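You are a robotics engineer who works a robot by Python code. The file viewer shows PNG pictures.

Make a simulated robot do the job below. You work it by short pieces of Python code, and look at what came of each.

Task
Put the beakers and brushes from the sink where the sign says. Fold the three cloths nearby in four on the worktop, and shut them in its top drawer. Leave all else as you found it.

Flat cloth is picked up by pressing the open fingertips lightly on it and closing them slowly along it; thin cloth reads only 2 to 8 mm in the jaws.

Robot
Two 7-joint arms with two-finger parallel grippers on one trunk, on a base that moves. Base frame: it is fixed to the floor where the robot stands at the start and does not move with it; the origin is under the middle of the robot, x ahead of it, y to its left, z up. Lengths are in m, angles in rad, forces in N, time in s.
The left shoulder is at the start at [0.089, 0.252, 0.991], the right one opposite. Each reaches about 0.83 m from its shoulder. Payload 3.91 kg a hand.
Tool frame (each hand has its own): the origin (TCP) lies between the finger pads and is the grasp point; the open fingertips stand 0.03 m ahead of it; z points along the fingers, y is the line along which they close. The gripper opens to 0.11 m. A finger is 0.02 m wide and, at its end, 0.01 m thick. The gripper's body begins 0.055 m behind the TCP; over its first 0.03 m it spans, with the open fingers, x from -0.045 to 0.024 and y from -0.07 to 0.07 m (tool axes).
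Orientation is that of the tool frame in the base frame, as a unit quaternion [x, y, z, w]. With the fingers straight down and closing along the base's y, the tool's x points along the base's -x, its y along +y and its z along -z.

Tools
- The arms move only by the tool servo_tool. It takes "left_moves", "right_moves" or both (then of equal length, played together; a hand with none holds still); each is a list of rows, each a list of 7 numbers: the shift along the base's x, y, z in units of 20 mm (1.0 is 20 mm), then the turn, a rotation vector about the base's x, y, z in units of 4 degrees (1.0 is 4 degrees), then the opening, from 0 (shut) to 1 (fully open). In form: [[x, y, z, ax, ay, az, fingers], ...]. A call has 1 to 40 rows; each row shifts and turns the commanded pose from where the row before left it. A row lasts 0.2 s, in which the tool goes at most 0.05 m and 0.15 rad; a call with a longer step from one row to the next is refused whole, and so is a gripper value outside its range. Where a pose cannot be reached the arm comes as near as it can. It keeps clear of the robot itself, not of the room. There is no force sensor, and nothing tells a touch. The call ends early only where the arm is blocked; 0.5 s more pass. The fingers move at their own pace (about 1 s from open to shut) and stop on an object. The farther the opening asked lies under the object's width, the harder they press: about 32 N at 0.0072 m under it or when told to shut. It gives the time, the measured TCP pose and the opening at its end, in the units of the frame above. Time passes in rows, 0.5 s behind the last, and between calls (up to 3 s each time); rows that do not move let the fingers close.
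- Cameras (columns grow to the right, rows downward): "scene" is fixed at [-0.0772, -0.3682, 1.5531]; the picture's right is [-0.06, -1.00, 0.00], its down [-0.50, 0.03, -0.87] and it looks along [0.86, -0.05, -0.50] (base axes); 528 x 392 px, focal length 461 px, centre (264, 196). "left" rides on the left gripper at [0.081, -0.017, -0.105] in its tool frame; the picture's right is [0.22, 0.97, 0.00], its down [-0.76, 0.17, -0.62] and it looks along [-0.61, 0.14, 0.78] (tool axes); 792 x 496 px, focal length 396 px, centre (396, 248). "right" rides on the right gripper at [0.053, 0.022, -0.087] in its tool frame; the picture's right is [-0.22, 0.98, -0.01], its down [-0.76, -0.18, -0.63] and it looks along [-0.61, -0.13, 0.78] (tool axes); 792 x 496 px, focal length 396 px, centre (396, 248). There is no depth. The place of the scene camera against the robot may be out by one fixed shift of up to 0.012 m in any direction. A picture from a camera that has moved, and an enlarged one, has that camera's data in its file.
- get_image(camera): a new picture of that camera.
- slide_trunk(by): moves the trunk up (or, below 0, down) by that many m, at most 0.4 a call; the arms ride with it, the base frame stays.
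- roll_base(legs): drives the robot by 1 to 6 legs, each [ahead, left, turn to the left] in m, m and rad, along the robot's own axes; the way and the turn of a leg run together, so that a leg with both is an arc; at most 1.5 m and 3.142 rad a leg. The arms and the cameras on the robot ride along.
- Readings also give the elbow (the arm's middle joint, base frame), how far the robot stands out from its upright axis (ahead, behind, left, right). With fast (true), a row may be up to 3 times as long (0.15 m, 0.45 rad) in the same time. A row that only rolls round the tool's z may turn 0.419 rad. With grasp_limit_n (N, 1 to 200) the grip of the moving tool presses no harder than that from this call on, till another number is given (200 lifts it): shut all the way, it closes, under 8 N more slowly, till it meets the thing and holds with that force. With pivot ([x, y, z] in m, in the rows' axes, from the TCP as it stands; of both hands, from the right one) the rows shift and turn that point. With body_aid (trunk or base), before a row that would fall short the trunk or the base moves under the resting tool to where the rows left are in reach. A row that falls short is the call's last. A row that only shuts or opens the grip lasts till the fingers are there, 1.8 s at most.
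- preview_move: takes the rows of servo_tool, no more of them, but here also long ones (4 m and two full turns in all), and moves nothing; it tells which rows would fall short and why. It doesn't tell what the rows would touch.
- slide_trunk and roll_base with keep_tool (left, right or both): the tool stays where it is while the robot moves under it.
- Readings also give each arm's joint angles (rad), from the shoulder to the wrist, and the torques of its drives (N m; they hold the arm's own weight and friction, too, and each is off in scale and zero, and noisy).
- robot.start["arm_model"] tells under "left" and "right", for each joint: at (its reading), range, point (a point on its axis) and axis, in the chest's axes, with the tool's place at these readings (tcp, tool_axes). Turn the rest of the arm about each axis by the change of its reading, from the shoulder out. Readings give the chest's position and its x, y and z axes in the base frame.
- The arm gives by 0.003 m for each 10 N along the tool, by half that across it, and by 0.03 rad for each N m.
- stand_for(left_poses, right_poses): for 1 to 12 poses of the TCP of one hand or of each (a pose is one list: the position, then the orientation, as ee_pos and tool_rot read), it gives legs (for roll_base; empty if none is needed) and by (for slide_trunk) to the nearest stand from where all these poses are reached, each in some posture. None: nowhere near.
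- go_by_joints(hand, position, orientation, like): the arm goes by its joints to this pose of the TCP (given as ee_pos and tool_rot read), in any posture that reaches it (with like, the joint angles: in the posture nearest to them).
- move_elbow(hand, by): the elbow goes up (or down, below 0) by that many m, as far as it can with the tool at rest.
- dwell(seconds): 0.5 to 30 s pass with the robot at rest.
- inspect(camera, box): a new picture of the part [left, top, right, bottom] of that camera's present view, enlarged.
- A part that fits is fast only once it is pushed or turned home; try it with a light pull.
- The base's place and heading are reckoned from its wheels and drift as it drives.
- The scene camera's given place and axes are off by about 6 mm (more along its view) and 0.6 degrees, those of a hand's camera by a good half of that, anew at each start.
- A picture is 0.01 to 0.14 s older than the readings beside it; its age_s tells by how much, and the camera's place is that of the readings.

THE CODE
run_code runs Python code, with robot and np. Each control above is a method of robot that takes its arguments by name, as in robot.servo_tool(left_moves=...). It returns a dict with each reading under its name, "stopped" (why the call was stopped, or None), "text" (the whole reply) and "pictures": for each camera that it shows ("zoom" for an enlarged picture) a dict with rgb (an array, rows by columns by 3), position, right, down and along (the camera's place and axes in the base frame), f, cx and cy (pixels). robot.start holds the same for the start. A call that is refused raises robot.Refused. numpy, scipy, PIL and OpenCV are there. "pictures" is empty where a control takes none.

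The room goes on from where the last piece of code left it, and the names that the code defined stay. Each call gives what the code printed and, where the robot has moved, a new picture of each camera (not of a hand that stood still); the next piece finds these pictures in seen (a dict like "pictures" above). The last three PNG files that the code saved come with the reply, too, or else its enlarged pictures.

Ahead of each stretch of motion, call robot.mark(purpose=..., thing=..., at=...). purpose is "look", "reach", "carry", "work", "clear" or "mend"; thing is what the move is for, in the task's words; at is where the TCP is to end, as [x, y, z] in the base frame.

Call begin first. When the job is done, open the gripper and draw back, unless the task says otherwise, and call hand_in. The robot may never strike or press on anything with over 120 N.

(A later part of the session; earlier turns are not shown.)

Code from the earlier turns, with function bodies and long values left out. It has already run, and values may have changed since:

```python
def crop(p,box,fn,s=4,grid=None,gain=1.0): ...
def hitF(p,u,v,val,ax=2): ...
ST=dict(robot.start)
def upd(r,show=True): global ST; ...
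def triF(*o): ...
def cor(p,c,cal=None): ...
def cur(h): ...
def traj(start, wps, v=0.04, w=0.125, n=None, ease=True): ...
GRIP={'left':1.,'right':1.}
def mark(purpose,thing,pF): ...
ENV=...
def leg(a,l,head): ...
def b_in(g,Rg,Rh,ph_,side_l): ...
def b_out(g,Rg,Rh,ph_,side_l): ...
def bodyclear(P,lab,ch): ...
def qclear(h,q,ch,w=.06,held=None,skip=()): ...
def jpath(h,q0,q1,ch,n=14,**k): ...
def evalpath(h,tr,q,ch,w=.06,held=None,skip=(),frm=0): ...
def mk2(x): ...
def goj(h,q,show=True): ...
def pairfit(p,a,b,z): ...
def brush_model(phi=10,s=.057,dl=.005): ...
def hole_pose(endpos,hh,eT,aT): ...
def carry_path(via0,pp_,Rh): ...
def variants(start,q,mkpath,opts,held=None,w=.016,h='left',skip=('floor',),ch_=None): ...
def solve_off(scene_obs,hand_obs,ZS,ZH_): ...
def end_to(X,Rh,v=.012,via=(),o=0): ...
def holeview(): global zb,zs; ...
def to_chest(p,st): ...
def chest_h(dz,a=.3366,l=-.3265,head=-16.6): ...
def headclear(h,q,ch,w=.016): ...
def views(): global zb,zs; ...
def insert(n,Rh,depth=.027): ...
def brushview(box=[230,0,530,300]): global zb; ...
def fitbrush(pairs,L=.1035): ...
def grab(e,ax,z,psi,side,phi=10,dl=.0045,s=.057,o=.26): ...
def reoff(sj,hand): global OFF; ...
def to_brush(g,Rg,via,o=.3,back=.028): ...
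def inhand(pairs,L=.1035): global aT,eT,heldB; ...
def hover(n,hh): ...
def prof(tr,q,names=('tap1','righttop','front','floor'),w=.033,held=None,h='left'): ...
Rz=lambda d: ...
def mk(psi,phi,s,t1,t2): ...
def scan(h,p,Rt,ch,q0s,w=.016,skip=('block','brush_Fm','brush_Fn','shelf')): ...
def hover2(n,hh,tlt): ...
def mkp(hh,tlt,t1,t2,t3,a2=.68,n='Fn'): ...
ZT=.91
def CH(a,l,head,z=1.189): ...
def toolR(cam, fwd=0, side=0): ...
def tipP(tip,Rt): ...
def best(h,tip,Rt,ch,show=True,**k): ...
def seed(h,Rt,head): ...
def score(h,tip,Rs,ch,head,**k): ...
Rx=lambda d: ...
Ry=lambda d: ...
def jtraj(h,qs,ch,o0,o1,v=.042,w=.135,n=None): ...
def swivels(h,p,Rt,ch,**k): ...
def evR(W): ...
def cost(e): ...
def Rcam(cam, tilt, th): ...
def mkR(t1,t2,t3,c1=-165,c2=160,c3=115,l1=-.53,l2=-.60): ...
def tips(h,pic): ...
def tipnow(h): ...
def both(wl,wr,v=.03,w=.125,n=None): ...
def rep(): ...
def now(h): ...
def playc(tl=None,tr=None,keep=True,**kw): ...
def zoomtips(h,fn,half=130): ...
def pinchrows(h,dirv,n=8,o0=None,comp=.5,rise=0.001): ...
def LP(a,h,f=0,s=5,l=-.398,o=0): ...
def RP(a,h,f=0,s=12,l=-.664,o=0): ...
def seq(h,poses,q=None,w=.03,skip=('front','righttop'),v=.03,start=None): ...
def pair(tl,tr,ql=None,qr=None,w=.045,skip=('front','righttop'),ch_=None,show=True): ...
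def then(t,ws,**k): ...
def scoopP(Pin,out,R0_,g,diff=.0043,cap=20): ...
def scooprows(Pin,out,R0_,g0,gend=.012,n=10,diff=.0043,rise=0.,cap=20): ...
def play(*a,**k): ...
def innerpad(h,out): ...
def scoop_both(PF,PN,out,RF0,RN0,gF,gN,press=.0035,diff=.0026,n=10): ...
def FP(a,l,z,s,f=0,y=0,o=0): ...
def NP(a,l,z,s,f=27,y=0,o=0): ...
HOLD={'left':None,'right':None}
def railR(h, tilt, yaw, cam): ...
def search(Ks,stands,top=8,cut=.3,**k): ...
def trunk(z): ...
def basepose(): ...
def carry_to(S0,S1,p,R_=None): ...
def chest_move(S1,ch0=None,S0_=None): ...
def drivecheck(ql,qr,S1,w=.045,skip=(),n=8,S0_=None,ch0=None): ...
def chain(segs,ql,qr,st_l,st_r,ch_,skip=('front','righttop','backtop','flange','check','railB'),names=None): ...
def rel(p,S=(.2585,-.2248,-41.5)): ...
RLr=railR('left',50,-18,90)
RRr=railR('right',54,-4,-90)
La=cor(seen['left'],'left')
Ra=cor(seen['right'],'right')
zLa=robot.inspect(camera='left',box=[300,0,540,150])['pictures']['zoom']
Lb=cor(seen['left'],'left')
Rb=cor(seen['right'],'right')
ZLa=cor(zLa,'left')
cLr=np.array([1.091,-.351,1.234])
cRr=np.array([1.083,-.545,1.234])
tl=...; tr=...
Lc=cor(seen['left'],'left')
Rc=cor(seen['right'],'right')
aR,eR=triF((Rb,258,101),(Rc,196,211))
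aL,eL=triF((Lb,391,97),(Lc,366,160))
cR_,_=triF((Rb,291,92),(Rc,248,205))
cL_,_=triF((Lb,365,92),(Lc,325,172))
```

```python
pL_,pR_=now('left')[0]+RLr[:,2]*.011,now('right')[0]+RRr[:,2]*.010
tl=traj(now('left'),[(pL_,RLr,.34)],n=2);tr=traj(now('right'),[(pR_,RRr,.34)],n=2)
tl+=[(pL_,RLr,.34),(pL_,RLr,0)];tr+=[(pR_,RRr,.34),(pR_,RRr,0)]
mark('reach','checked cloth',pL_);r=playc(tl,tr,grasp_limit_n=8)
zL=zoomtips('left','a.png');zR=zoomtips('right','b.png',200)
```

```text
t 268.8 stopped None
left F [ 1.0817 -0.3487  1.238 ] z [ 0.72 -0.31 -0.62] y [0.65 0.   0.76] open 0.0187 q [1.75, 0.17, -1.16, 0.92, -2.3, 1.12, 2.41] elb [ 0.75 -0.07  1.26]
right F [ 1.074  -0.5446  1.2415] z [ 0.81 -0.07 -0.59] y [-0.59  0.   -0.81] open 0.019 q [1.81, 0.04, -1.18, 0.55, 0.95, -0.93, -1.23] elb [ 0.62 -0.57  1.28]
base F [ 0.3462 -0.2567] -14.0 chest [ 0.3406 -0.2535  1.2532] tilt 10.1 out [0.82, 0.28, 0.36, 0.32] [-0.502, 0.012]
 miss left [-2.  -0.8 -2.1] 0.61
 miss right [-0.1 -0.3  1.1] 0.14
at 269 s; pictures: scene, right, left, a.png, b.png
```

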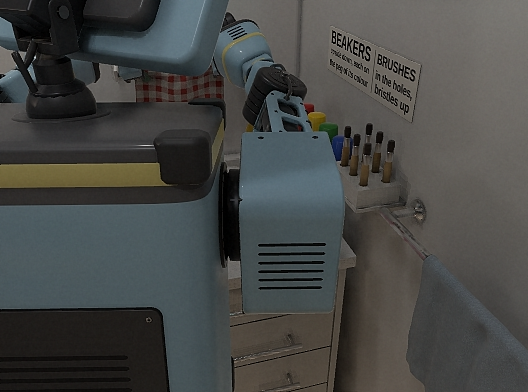

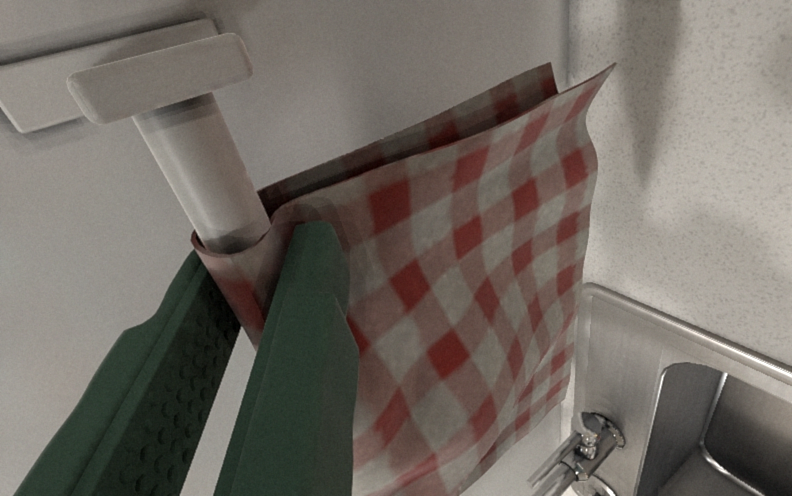

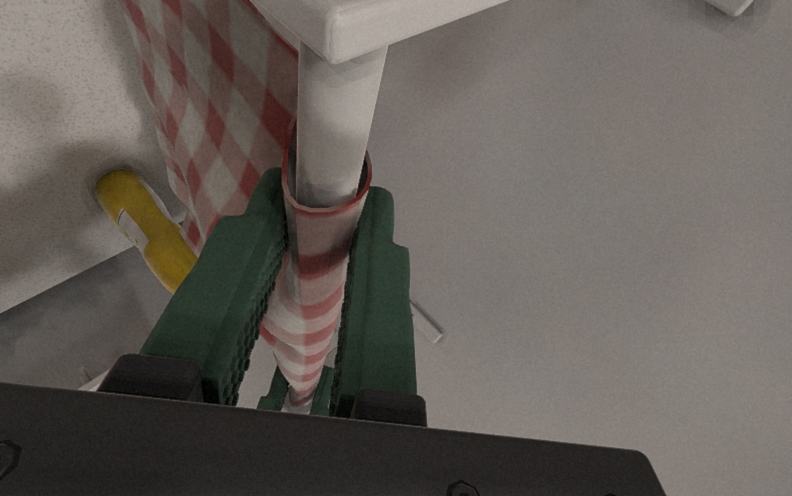

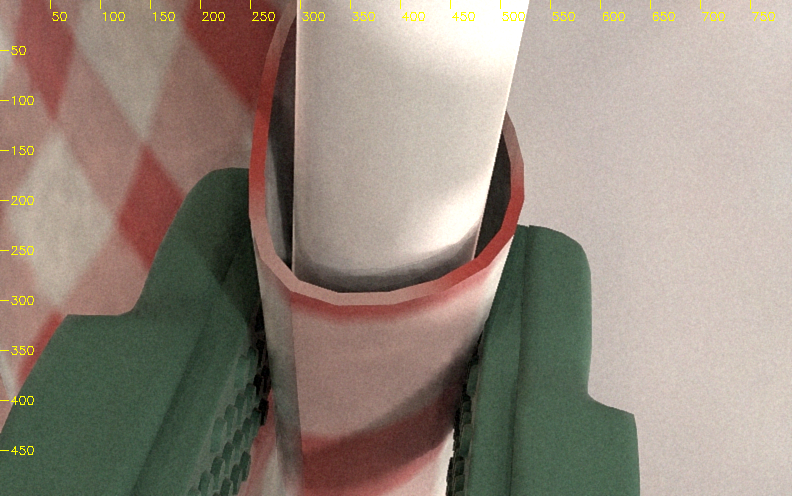

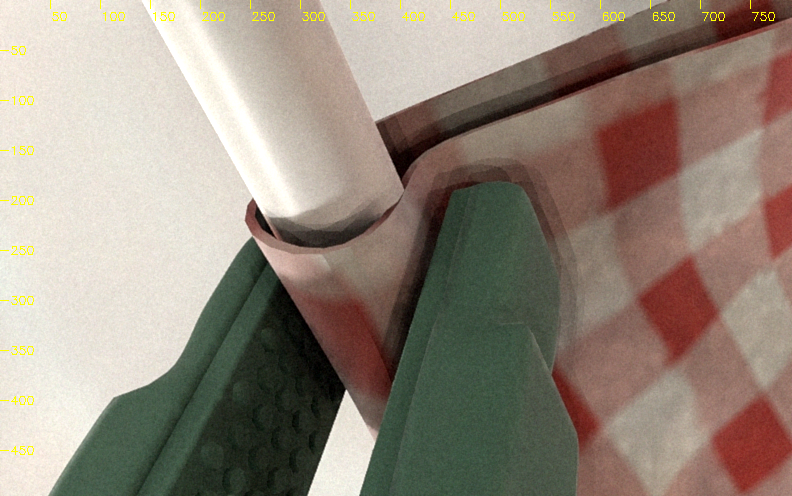

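```python
def perp(R_):
    d=-R_[:,2].copy();d[1]=0;return d/np.linalg.norm(d)
tl=traj(now('left'),[(now('left')[0]+perp(RLr)*.04,RLr,0)],v=.005);tr=traj(now('right'),[(now('right')[0]+perp(RRr)*.04,RRr,0)],v=.005)
mark('carry','checked cloth',tl[-1][0]);r=playc(tl,tr)
zL=zoomtips('left','a.png');zR=zoomtips('right','b.png',200)
```

```text
t 271.5 stopped None
left F [ 1.052  -0.3475  1.2658] z [ 0.73 -0.31 -0.61] y [0.64 0.01 0.77] open 0.0 q [1.77, 0.22, -1.15, 1.09, -2.31, 1.23, 2.5] elb [ 0.75 -0.05  1.27]
right F [ 1.0416 -0.5438  1.2644] z [ 0.8  -0.07 -0.59] y [-0.59  0.   -0.81] open 0.0029 q [1.81, 0.19, -1.19, 0.88, 0.9, -1.08, -1.08] elb [ 0.61 -0.62  1.28]
base F [ 0.3462 -0.2567] -14.0 chest [ 0.3406 -0.2532  1.2533] tilt 10.0 out [0.78, 0.28, 0.38, 0.37] [-0.502, 0.012]
 miss left [-1.   0.4 -0. ] 0.38
 miss right [-0.2  0.4  0.4] 0.36
at 272 s; pictures: scene, right, left, a.png, b.png
```

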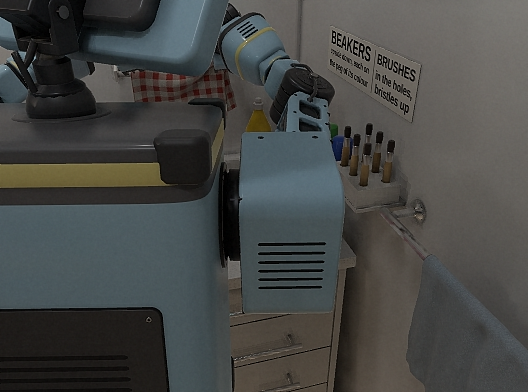

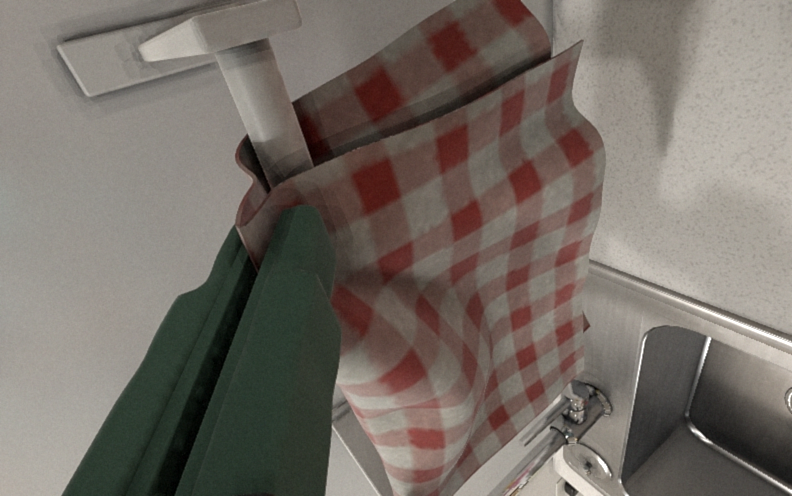

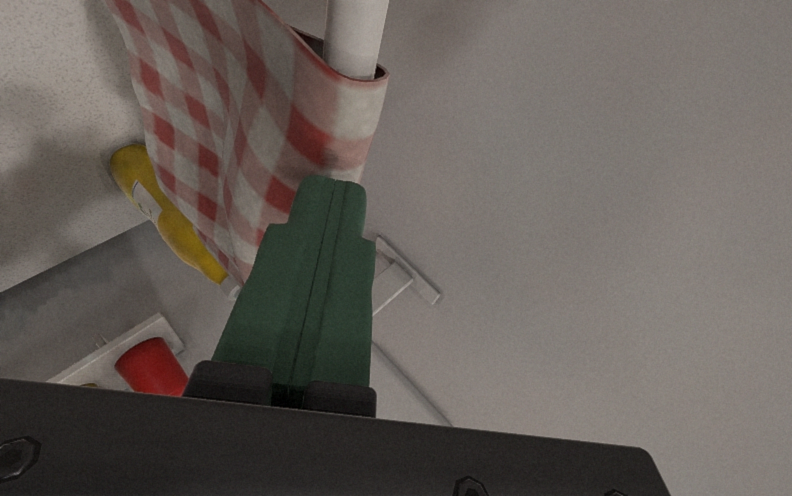

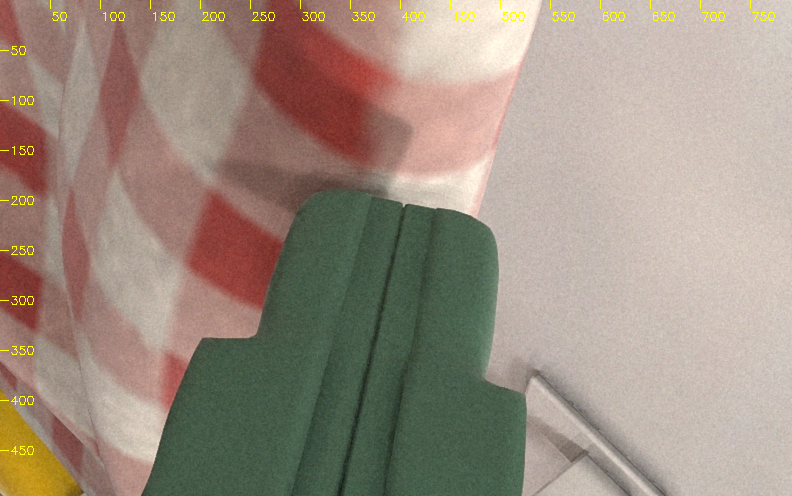

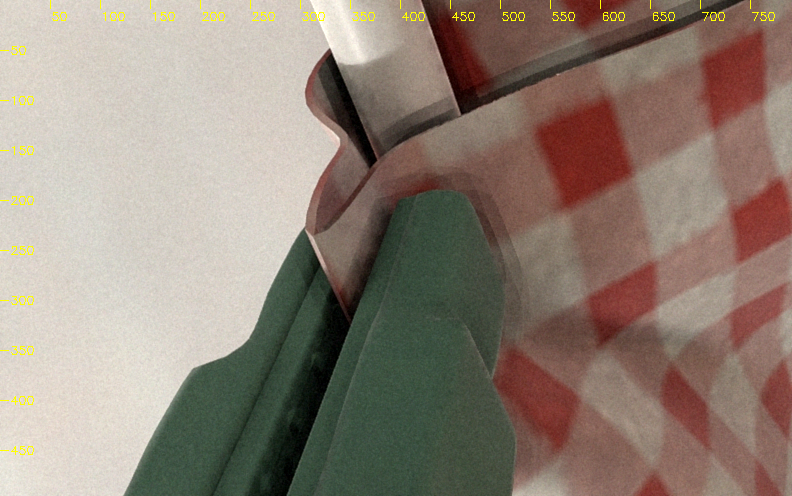

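```python
zR=robot.inspect(camera='right',box=[200,100,440,290])['pictures']['zoom'];crop(zR,(0,0,zR['rgb'].shape[1],496),'b.png',2,40,2.2)
zL=robot.inspect(camera='left',box=[100,0,440,290])['pictures']['zoom'];crop(zL,(0,0,zL['rgb'].shape[1],496),'a.png',2,40,1.8)
zs=robot.inspect(camera='scene',box=[110,50,250,130])['pictures']['zoom'];crop(zs,(0,0,zs['rgb'].shape[1],zs['rgb'].shape[0]),'c.png',2,40,1.8)
```

```text
at 273 s; pictures: b.png, a.png, c.png
```

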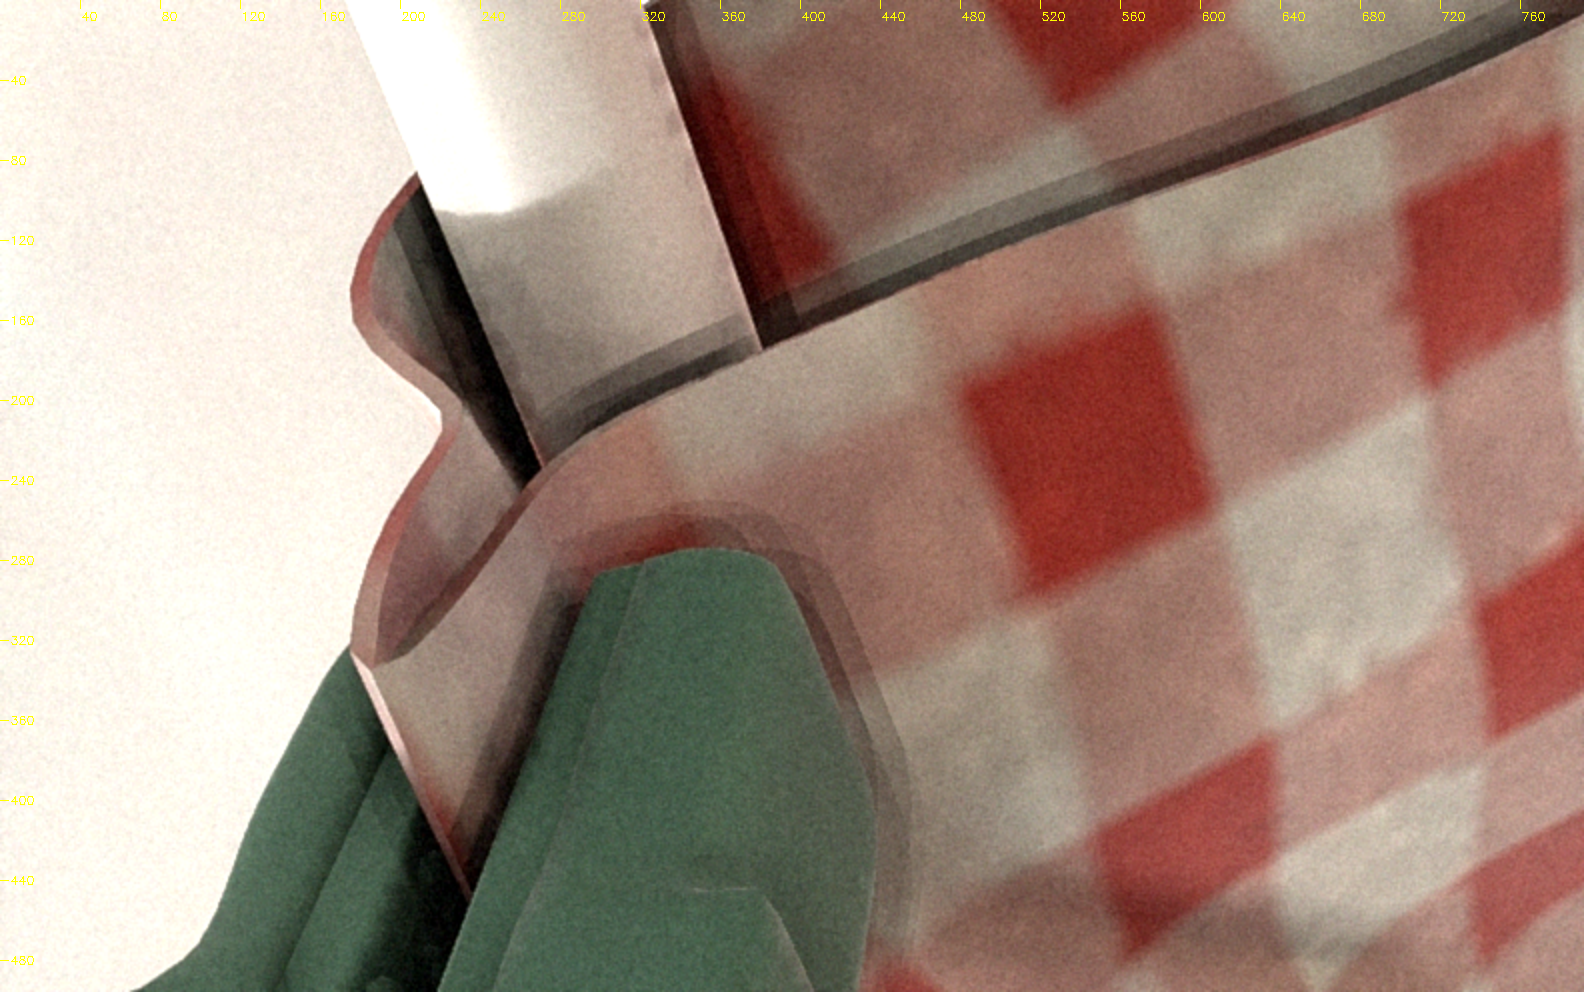

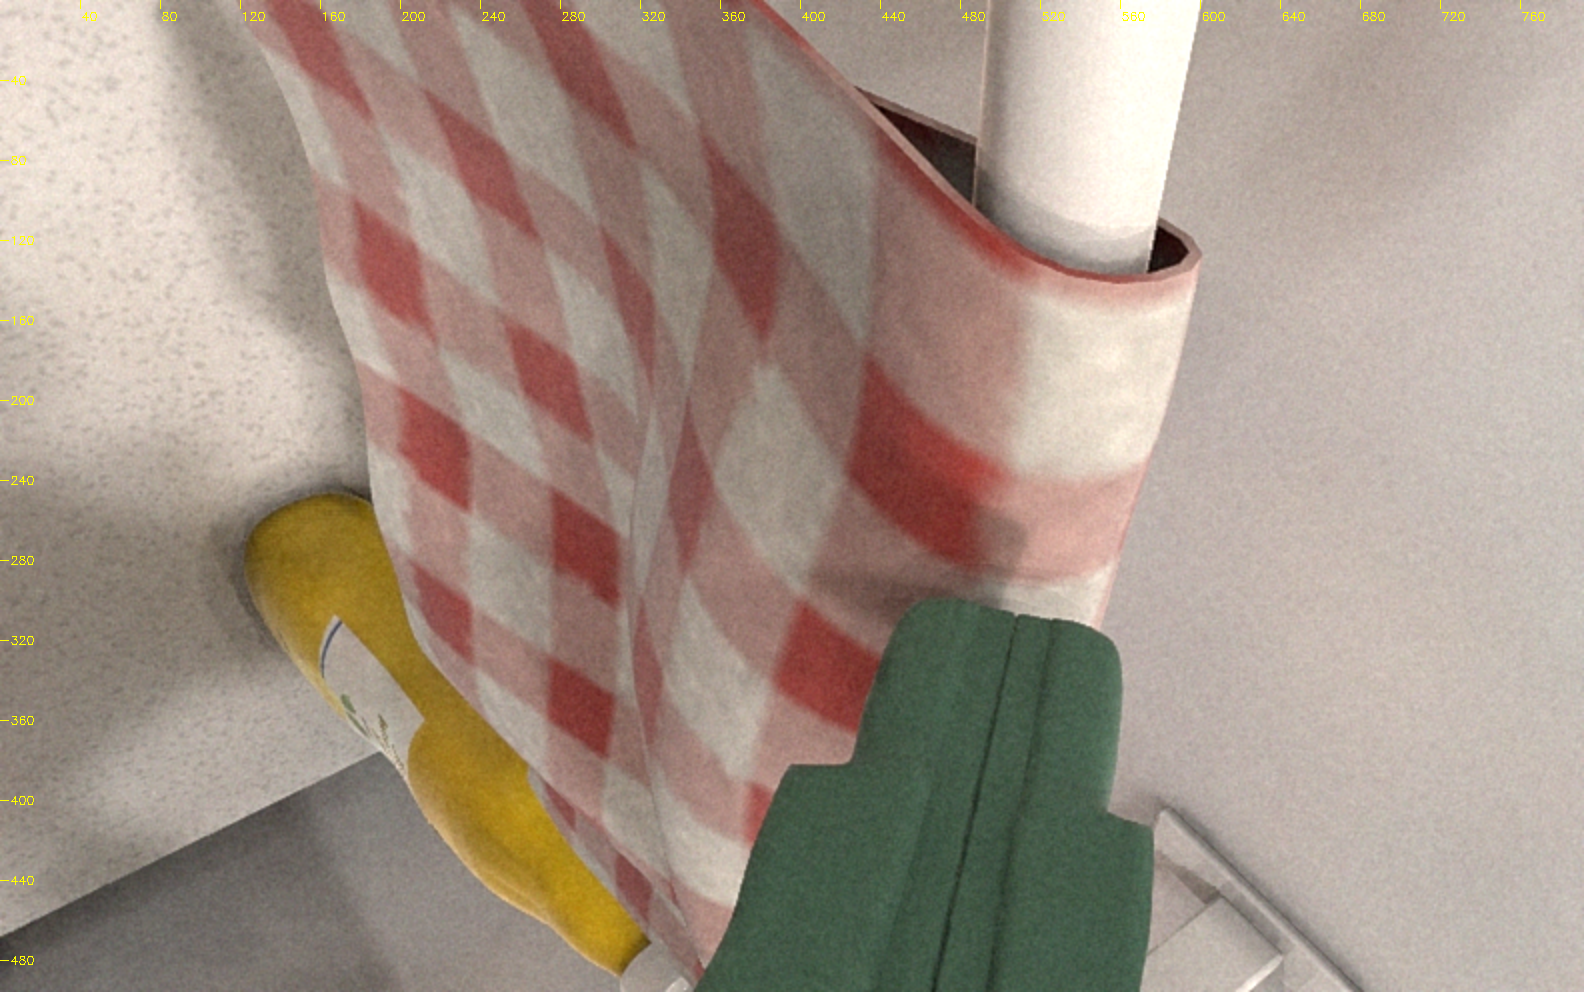

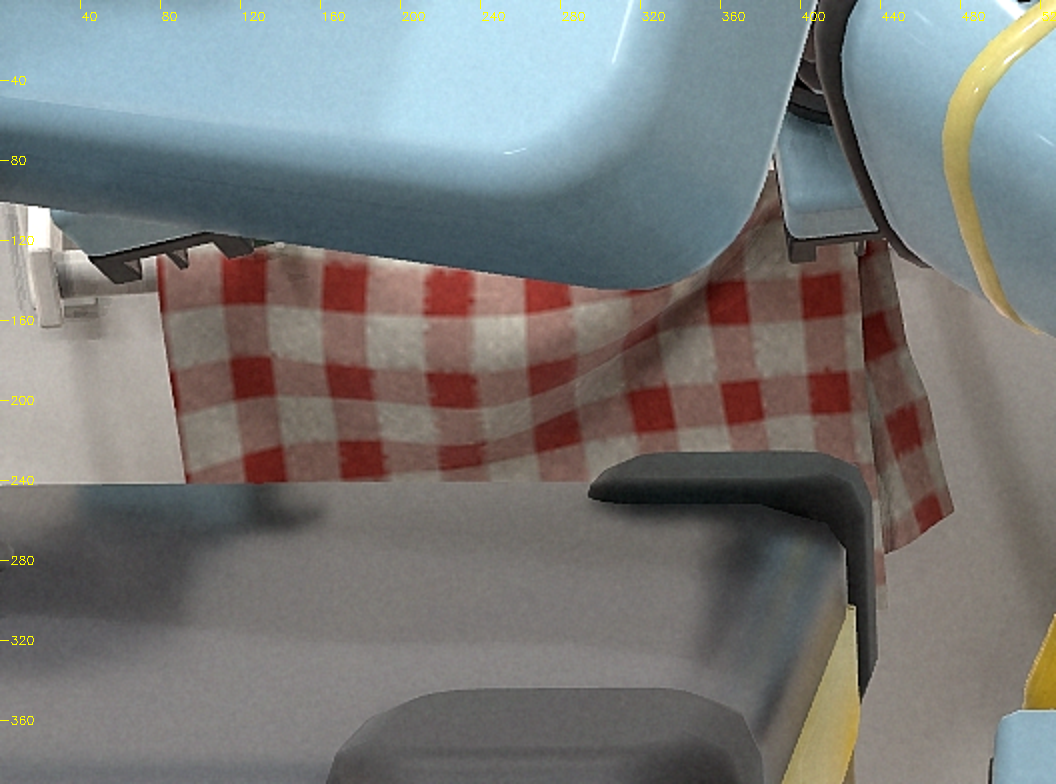

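```python
yL=RLr[:,1]*np.sign(RLr[2,1]);zp=-perp(RLr)
C_=np.array([1.0817,-.3487,1.238])+RLr[:,2]*.021;C_[1]=-.354;print(C_,yL,zp)
def railpose(depth,padplane,w_): return (C_+zp*depth+yL*(padplane-w_/2),RLr,w_/.11)
tl=traj(now('left'),[(tipP(t,R_),R_,o) for t,R_,o in[railpose(-.018,.019,.06),railpose(.001,.017,.06)]],n=5)
tl+=then(tl,[railpose(.003,.0075,.06)],n=2)
tl+=then(tl,[railpose(.019,.0075,.06)],n=4)
mark('mend','checked cloth',tl[-1][0]);r=playc(tl,None);zL=zoomtips('left','a.png')
```

```text
[ 1.09699958 -0.354       1.22516213] [ 6.42787610e-01 -7.93079918e-17  7.66044443e-01] [ 0.76604444 -0.         -0.64278761]
t 275.7 stopped None
left F [ 1.0749 -0.3447  1.216 ] z [ 0.73 -0.31 -0.61] y [0.64 0.01 0.77] open 0.0606 q [1.71, 0.22, -1.19, 1.02, -2.34, 1.11, 2.48] elb [ 0.75 -0.05  1.25]
right F [ 1.0418 -0.5437  1.2641] z [ 0.8  -0.07 -0.59] y [-0.59  0.   -0.81] open 0.0029 q [1.8, 0.19, -1.19, 0.87, 0.9, -1.07, -1.08] elb [ 0.61 -0.62  1.28]
base F [ 0.3462 -0.2567] -14.0 chest [ 0.3404 -0.2532  1.2535] tilt 10.0 out [0.78, 0.28, 0.38, 0.37] [-0.502, 0.012]
 miss left [-0.3 -0.   1.9] 0.38
at 276 s; pictures: scene, left, a.png
```

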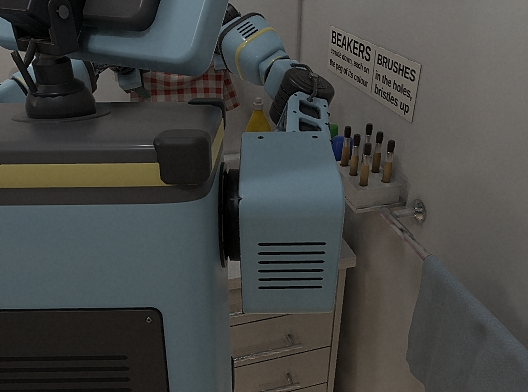

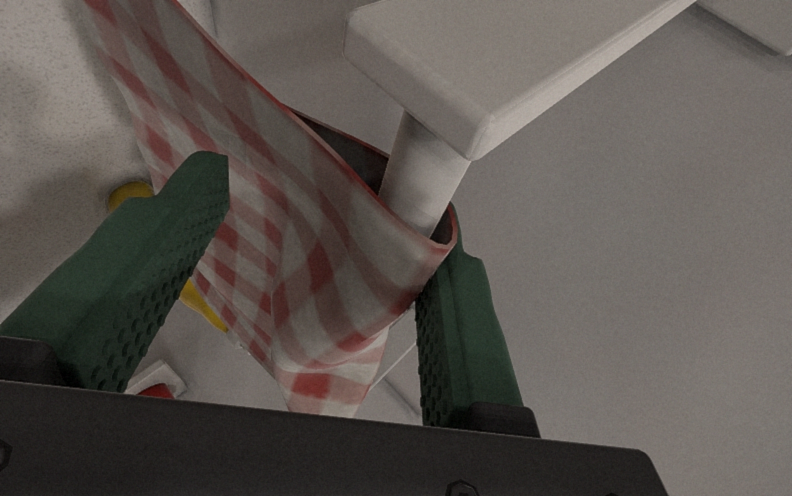

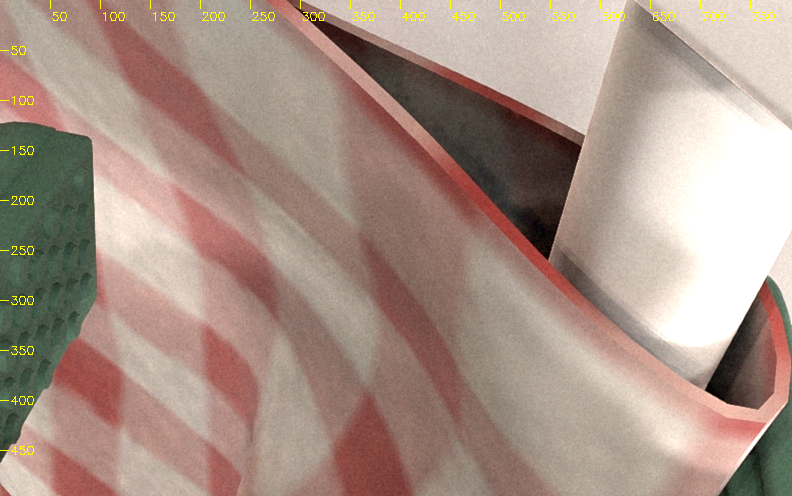

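```python
ws=[railpose(.019,.0085,w_) for w_ in(.052,.044,.036,.028)]
tl=[(tipP(t,R_),R_,o) for t,R_,o in[(railpose(.019,.0088,w_-.006)[0],RLr,w_/.11) for w_ in(.052,.044,.036,.028)]]
t_=railpose(.019,.0094,.0188)[0];tl+=[(tipP(t_,RLr),RLr,.022/.11),(tipP(t_,RLr),RLr,0)]
r=playc(tl,None,grasp_limit_n=16);zL=zoomtips('left','a.png')
print('off centre',(cur('left')[0]-tl[-1][0])@yL,ST['left_joint torques'])
```

```text
t 279.6 stopped None
left F [ 1.0888 -0.3449  1.232 ] z [ 0.73 -0.31 -0.61] y [0.64 0.   0.76] open 0.0186 q [1.74, 0.17, -1.17, 0.9, -2.3, 1.09, 2.4] elb [ 0.75 -0.07  1.26]
right F [ 1.0416 -0.5441  1.2647] z [ 0.8  -0.07 -0.59] y [-0.59  0.   -0.81] open 0.0029 q [1.8, 0.19, -1.19, 0.87, 0.9, -1.07, -1.08] elb [ 0.61 -0.62  1.28]
base F [ 0.3463 -0.2567] -14.0 chest [ 0.3404 -0.2532  1.2536] tilt 9.9 out [0.78, 0.28, 0.36, 0.37] [-0.502, 0.012]
 miss left [-0.9 -0.2  0.7] 0.16
off centre -2.7422208772512806e-05 [21.75, -0.46, 4.57, 2.09, -0.01, -0.57, -0.37]
at 280 s; pictures: scene, left, a.png
```

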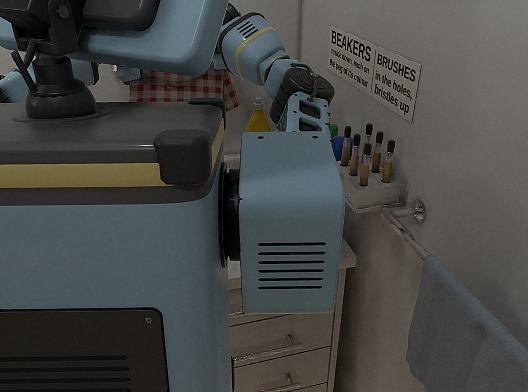

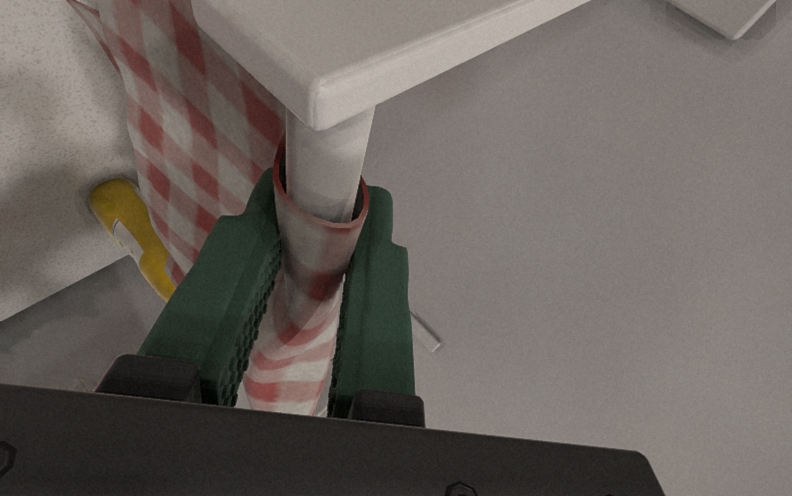

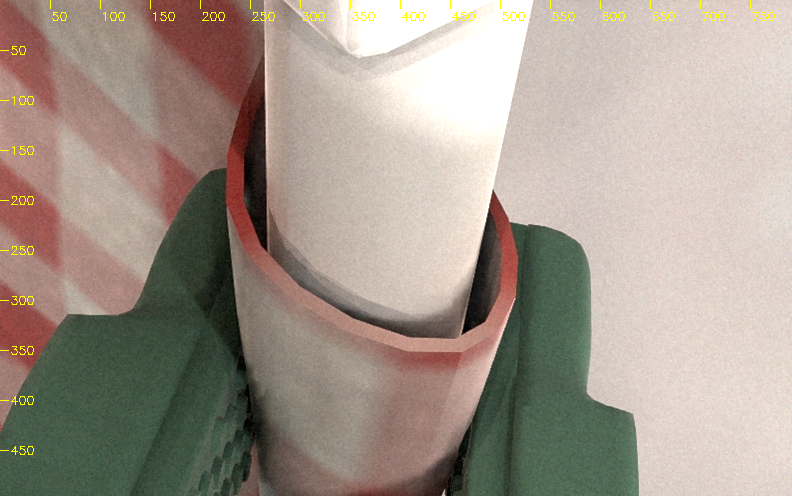

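```python
p_=now('left')[0]
tl=[(p_-zp*d,RLr,0) for d in(.004,.009,.014,.018,.021,.024,.027,.030,.034,.040,.046,.049)]
mark('carry','checked cloth',tl[-1][0]);r=playc(tl,None);zL=zoomtips('left','a.png')
```

```text
t 282.6 stopped None
left F [ 1.0513 -0.3453  1.2632] z [ 0.73 -0.31 -0.61] y [0.64 0.   0.76] open 0.0026 q [1.77, 0.24, -1.16, 1.1, -2.31, 1.22, 2.51] elb [ 0.75 -0.05  1.27]
right F [ 1.0416 -0.5441  1.2645] z [ 0.8  -0.07 -0.59] y [-0.59  0.   -0.81] open 0.0029 q [1.8, 0.19, -1.19, 0.87, 0.9, -1.07, -1.08] elb [ 0.61 -0.62  1.28]
base F [ 0.3462 -0.2567] -14.0 chest [ 0.3404 -0.2532  1.2536] tilt 10.0 out [0.78, 0.28, 0.38, 0.37] [-0.502, 0.012]
 miss left [-0.9 -0.5  0.4] 0.3
at 283 s; pictures: scene, left, a.png
```

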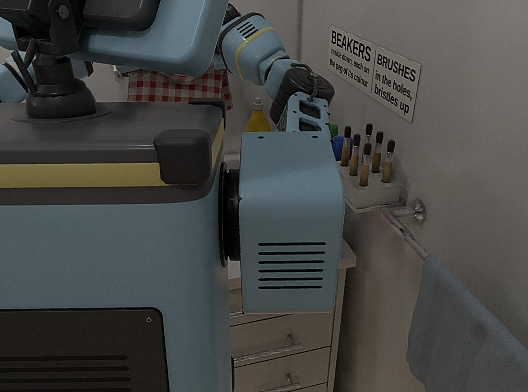

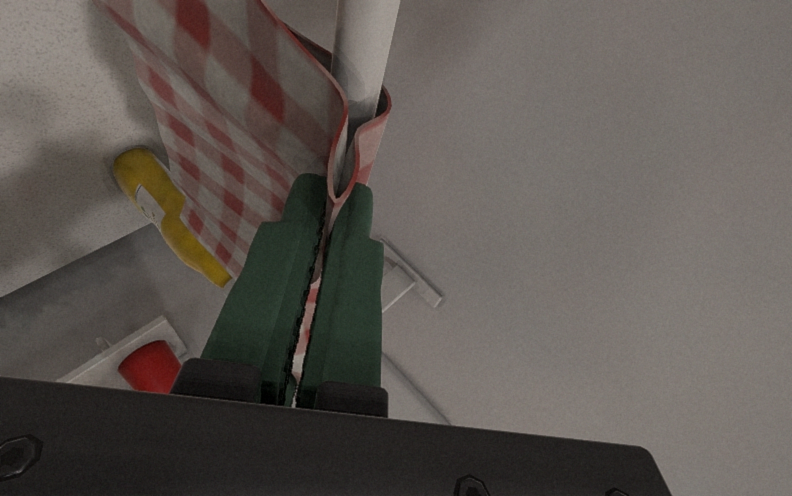

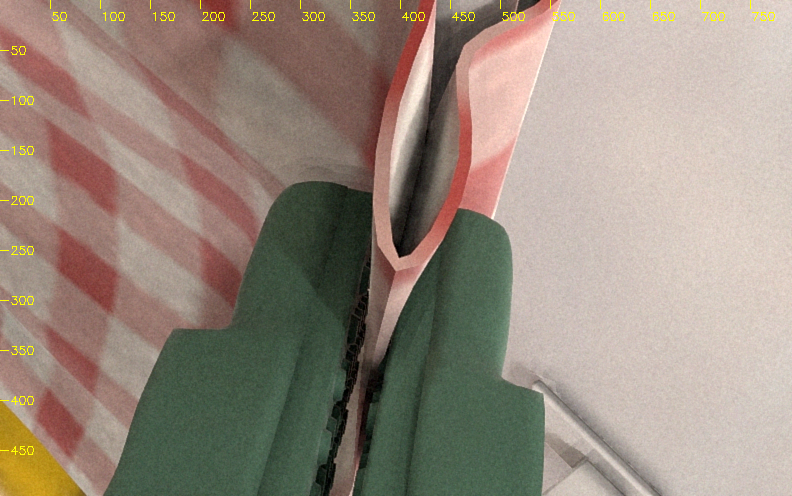

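```python
ENV.pop('check',None)
KC=[('right',(.87,-.485,ZT+.02),[toolR(-90,f,-5) for f in(35,45)]),
    ('right',(.84,-.485,ZT+.02),[toolR(-90,f,-5) for f in(28,38)]),
    ('right',(.645,-.485,ZT),[toolR(-90,4,s) for s in(-5,-15)]),
    ('right',(.66,-.485,ZT),[toolR(-90,13,s) for s in(-5,-15)]),
    ('left',(.645,-.355,ZT),[toolR(-90,4,20)]),
    ('left',(.66,-.355,ZT),[toolR(-90,13,20)]),
    ('right',(.657,-.31,1.08),[NP(0,0,0,s,f)[1] for s,f in((0,35),(-15,35),(-15,48))]),
    ('right',(.657,-.48,ZT+.015),[NP(0,0,0,s,f)[1] for s,f in((0,27),(-10,27))]),
    ('left',(.85,-.48,ZT+.015),[FP(0,0,0,s,f)[1] for s,f in((5,5),(15,5))])]
stands=[(a,l,h,1.253) for a in(.24,.27,.30,.33) for l in(-.27,-.23,-.19,-.15) for h in(-42,-36,-30,-24)]
rC=search(KC,stands,cut=.2,top=12)
```

```text
(1.19, 10.79, (0.27, -0.19, -30, 1.253), [1.2, 1.2, 1.2, 1.2, 1.19, 1.2, 1.2, 1.2, 1.2], [0, 0, 1, 0, 0, 0, 1, 0, 1])
(1.15, 10.74, (0.27, -0.15, -36, 1.253), [1.15, 1.2, 1.2, 1.2, 1.19, 1.2, 1.2, 1.2, 1.2], [1, 1, 0, 0, 0, 0, 0, 0, 1])
(1.13, 10.7, (0.3, -0.19, -36, 1.253), [1.2, 1.2, 1.2, 1.2, 1.19, 1.13, 1.2, 1.2, 1.18], [0, 0, 1, 0, 0, 0, 1, 0, 0])
(1.12, 10.61, (0.33, -0.15, -42, 1.253), [1.12, 1.2, 1.2, 1.2, 1.18, 1.13, 1.2, 1.2, 1.18], [0, 0, 1, 0, 0, 0, 1, 0, 0])
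(1.1, 10.62, (0.3, -0.15, -36, 1.253), [1.2, 1.2, 1.2, 1.2, 1.19, 1.2, 1.13, 1.2, 1.1], [0, 0, 0, 0, 0, 0, 0, 0, 0])
(1.1, 10.53, (0.24, -0.23, -30, 1.253), [1.13, 1.2, 1.1, 1.2, 1.19, 1.2, 1.2, 1.2, 1.11], [1, 1, 0, 0, 0, 0, 1, 0, 0])
(1.03, 10.58, (0.3, -0.15, -42, 1.253), [1.03, 1.2, 1.2, 1.2, 1.19, 1.2, 1.18, 1.2, 1.18], [1, 1, 0, 0, 0, 0, 0, 0, 0])
(1.02, 10.46, (0.27, -0.19, -36, 1.253), [1.07, 1.2, 1.2, 1.2, 1.19, 1.2, 1.02, 1.2, 1.18], [1, 1, 0, 0, 0, 0, 0, 0, 0])
(1.01, 10.44, (0.3, -0.15, -30, 1.253), [1.2, 1.2, 1.2, 1.2, 1.19, 1.2, 1.04, 1.2, 1.01], [0, 0, 1, 0, 0, 0, 1, 0, 1])
(1.0, 10.37, (0.3, -0.19, -30, 1.253), [1.2, 1.2, 1.0, 1.2, 1.19, 1.2, 1.09, 1.2, 1.09], [0, 0, 1, 0, 0, 0, 1, 0, 0])
(0.98, 10.06, (0.33, -0.19, -36, 1.253), [1.2, 1.2, 1.08, 1.2, 1.04, 0.98, 0.98, 1.2, 1.18], [0, 0, 0, 1, 0, 0, 1, 0, 0])
(0.94, 10.51, (0.33, -0.15, -36, 1.253), [1.2, 1.2, 1.2, 1.2, 1.19, 1.2, 0.94, 1.2, 1.18], [0, 0, 1, 0, 0, 0, 1, 0, 0])
48 of 64
at 283 s; pictures: none, as the robot has not moved
```

```python
SB2=(.28,-.18,-34)
BL_=(np.array([.885,-.27,1.35]),Rz(-14)@railR('left',50,-8,90));BR_=(np.array([.84,-.455,1.35]),Rz(-14)@railR('right',58,8,-90))
tl,tr=both([([1.045,-.355,1.31],railR('left',52,-17,90),0),([.995,-.345,1.395],railR('left',58,-16,90),0),(*BL_,0)],[([1.04,-.545,1.31],railR('right',57,-3,-90),0),([.99,-.535,1.395],railR('right',64,0,-90),0),(*BR_,0)],v=.03)
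o=pair(tl,tr,w=.01,skip=('railB',));drivecheck(o['left']['q'],o['right']['q'],SB2,w=.01)
print([round(float(np.linalg.norm(a[0]+a[1][:,2]*.03-b[0]-b[1][:,2]*.03)),3) for a,b in zip(tl,tr)])
print(carry_to(basepose(),SB2,BL_[0]).round(3),carry_to(basepose(),SB2,BR_[0]).round(3))
if 'every' in play(tl,tr,dry=True):
    mark('carry','checked cloth',tl[-1][0]);r=playc(tl,tr,keep=False,grasp_limit_n=200)
```

```text
left 13 [1.92, 0.53, -1.02, 1.85, -2.05, 1.73, 2.66] 0.113 ('tap2', 'fore', 0) b 0.141 mg 0.28 err 0.000 q4 1.11-1.85
right 13 [1.93, 0.46, -1.09, 1.9, 0.93, -1.68, -0.39] 0.054 ('wallR', 'elbow', 9) b 0.130 mg 0.33 err 0.000 q4 0.91-1.90
 apart 0.120 at row 7
 drive left (np.float64(0.14492646154319033), 'tap1', 'elbow')
 drive right (np.float64(0.05623477759826616), 'brush_Fn', 'elbow')
[0.192, 0.191, 0.19, 0.189, 0.189, 0.188, 0.185, 0.184, 0.185, 0.187, 0.189, 0.19, 0.19]
[ 0.782 -0.376  1.35 ] [ 0.676 -0.535  1.35 ]
preview 13 every row is in reach
t 286.9 stopped None
left F [ 0.863  -0.2608  1.3688] z [ 0.7  -0.31 -0.64] y [ 0.63 -0.15  0.77] open 0.0024 q [1.93, 0.53, -1.02, 1.85, -2.05, 1.73, 2.67] elb [0.74 0.06 1.32]
right F [ 0.8145 -0.453   1.3655] z [ 0.85 -0.07 -0.52] y [-0.51  0.13 -0.85] open 0.0029 q [1.95, 0.47, -1.12, 1.91, 0.95, -1.66, -0.37] elb [ 0.56 -0.7   1.33]
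base F [ 0.3463 -0.2567] -14.0 chest [ 0.3405 -0.2533  1.2535] tilt 10.0 out [0.54, 0.28, 0.47, 0.45] [-0.502, 0.012]
 miss left [-0.9 -0.3 -0.3] 0.47
 miss right [-0.1 -0.1 -0.2] 0.29
at 287 s; pictures: scene, right, left
```

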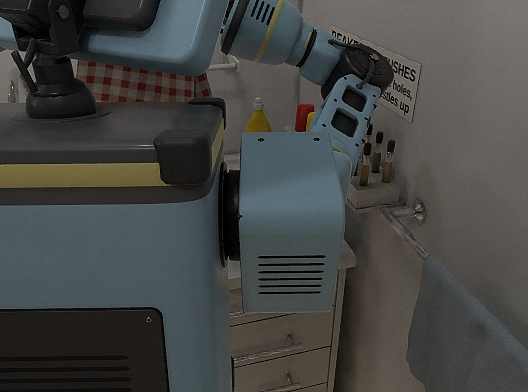

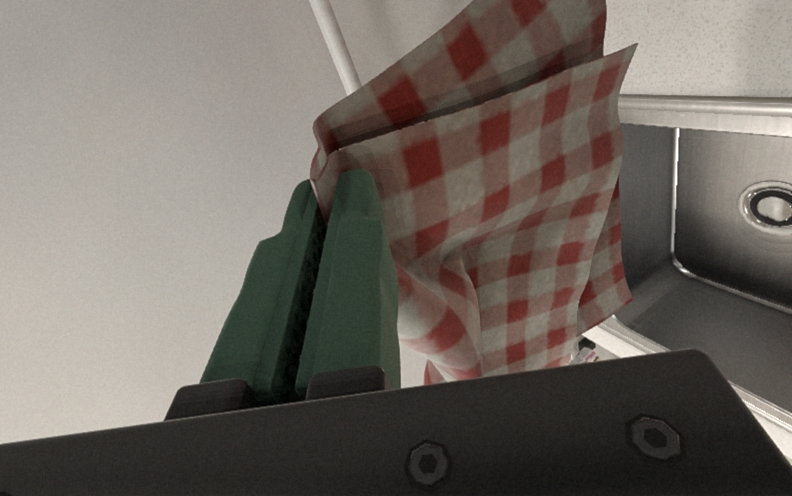

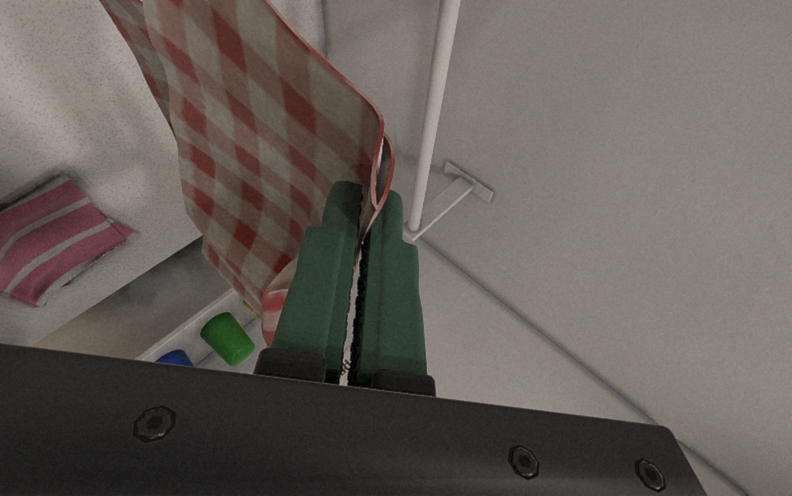

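```python
import inspect as _i
names=['upd','cur','now','traj','play','playc','grip','mark','leg','goj','both','then','tipP','tipnow','rep','zoomtips','pair','chain','evalpath','sim','swivels','best','search','CH','chestF','basepose','carry_to','chest_move','drivecheck','jpath','qclear','down','toolR','Rx','Ry','Rz','railR','FP','NP','LP','RP','mid','cor','hitF','triF','pairfit','proj','crop','pinchrows','scoopP','scooprows','scoop_both','innerpad','F','B']
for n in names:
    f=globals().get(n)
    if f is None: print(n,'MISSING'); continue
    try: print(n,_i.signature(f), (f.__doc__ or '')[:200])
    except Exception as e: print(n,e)
print(ENV)
print(GRIP,HOLD)
rep()
print(basepose())
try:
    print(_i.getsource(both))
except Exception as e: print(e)
```

```text
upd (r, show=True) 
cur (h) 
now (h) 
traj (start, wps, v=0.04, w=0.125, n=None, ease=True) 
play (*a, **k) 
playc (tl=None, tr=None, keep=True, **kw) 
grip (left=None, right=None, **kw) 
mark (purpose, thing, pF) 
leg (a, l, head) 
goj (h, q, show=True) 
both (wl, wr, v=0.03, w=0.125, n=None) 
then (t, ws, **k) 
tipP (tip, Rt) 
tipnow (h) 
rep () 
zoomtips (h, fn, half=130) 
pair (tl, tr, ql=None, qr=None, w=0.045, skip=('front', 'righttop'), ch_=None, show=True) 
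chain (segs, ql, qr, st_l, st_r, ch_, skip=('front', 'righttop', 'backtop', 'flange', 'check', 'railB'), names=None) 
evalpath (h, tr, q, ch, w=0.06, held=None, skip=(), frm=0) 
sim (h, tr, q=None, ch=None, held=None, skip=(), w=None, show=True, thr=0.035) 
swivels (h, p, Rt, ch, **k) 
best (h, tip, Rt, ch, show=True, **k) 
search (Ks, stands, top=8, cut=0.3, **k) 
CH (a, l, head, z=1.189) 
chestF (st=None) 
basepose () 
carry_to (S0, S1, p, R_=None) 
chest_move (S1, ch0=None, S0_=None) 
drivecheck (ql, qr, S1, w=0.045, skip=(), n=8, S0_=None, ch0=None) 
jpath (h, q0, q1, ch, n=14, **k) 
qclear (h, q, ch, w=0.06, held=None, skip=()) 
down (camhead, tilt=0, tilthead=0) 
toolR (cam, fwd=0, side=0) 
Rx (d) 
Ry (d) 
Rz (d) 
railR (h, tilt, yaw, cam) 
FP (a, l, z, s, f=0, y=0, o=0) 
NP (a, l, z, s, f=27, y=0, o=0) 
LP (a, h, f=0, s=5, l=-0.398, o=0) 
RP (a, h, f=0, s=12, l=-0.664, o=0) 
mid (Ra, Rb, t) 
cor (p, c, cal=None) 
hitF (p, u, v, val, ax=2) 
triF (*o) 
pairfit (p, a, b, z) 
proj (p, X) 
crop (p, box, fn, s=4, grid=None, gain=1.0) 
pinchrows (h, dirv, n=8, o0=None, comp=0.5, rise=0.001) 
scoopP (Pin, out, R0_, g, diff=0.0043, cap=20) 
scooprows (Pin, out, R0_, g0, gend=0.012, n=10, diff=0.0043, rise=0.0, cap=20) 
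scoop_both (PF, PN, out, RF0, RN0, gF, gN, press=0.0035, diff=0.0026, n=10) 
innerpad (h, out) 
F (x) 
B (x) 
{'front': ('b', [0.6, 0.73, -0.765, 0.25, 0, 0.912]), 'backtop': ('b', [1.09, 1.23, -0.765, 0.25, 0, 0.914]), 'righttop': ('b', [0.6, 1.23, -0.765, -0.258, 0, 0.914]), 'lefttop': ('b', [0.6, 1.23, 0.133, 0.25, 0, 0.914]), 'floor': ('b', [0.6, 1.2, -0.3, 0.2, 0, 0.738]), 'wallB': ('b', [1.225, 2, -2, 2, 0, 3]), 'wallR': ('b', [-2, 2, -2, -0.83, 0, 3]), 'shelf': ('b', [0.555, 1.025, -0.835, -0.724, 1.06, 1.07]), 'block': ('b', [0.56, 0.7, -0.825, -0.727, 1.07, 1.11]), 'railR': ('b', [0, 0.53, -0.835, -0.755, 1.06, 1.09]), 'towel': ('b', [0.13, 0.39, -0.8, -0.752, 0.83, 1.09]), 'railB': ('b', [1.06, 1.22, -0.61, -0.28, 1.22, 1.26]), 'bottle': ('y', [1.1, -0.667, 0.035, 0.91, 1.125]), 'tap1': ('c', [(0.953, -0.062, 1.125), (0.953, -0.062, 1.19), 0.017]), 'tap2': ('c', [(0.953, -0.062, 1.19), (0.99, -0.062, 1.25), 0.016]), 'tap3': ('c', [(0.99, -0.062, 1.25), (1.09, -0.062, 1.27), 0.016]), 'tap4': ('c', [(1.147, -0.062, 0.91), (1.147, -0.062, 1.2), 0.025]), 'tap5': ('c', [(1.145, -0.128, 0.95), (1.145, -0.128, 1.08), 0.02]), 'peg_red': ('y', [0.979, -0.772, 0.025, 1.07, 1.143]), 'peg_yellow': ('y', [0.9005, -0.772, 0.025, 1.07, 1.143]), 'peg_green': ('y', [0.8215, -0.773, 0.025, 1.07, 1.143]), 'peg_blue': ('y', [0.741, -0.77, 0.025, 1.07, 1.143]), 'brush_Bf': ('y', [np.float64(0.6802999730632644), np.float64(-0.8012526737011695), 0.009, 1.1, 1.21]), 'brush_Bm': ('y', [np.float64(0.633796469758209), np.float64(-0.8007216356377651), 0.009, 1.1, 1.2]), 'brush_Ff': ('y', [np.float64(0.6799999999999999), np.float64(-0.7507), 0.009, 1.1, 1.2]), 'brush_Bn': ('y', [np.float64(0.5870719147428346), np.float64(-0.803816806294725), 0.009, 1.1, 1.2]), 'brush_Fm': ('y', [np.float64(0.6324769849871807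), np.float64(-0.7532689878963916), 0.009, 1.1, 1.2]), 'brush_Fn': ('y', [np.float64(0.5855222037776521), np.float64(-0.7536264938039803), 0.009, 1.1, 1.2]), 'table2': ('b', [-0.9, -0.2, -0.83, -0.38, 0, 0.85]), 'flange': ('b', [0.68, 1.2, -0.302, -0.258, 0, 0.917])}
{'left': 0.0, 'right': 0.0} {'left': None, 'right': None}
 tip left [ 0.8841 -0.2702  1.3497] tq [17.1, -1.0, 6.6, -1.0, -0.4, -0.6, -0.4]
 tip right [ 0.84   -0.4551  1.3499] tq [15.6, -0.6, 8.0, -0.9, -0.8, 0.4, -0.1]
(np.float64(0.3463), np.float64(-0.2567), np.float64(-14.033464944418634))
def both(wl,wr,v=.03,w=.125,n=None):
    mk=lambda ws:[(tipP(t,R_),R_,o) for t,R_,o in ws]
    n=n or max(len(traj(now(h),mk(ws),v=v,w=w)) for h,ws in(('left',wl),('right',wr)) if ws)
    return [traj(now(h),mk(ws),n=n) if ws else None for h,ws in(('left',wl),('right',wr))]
at 287 s; pictures: none, as the robot has not moved
```

```python
SB2=(.28,-.18,-34)
drivecheck(ST['left_joint angles'],ST['right_joint angles'],SB2)
mark('carry','checked cloth',(0.73,-0.45,1.35))
upd(robot.roll_base(legs=[leg(*SB2)]));rep()
```

```text
drive left (np.float64(0.1460876078418935), 'tap1', 'elbow')
 drive right (np.float64(0.056573440721940774), 'wallR', 'elbow')
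t 289.1 stopped None
left F [ 0.7638 -0.358   1.3689] z [ 0.55 -0.54 -0.64] y [ 0.54 -0.36  0.77] open 0.0024 q [1.93, 0.53, -1.02, 1.85, -2.04, 1.73, 2.66] elb [ 0.76 -0.02  1.32]
right F [ 0.6528 -0.5219  1.3655] z [ 0.78 -0.35 -0.52] y [-0.44  0.29 -0.85] open 0.0029 q [1.95, 0.47, -1.12, 1.9, 0.95, -1.66, -0.37] elb [ 0.33 -0.67  1.33]
base F [ 0.2822 -0.1799] -34.1 chest [ 0.2739 -0.1739  1.2535] tilt 10.0 out [0.54, 0.28, 0.47, 0.45] [-0.503, 0.012]
 tip left [ 0.7804 -0.3741  1.3498] tq [16.7, -0.3, 5.9, -1.3, -0.4, -0.5, -0.4]
 tip right [ 0.6761 -0.5325  1.3498] tq [15.3, -0.6, 7.8, -1.0, -0.9, 0.4, -0.0]
at 289 s; pictures: scene, right, left
```

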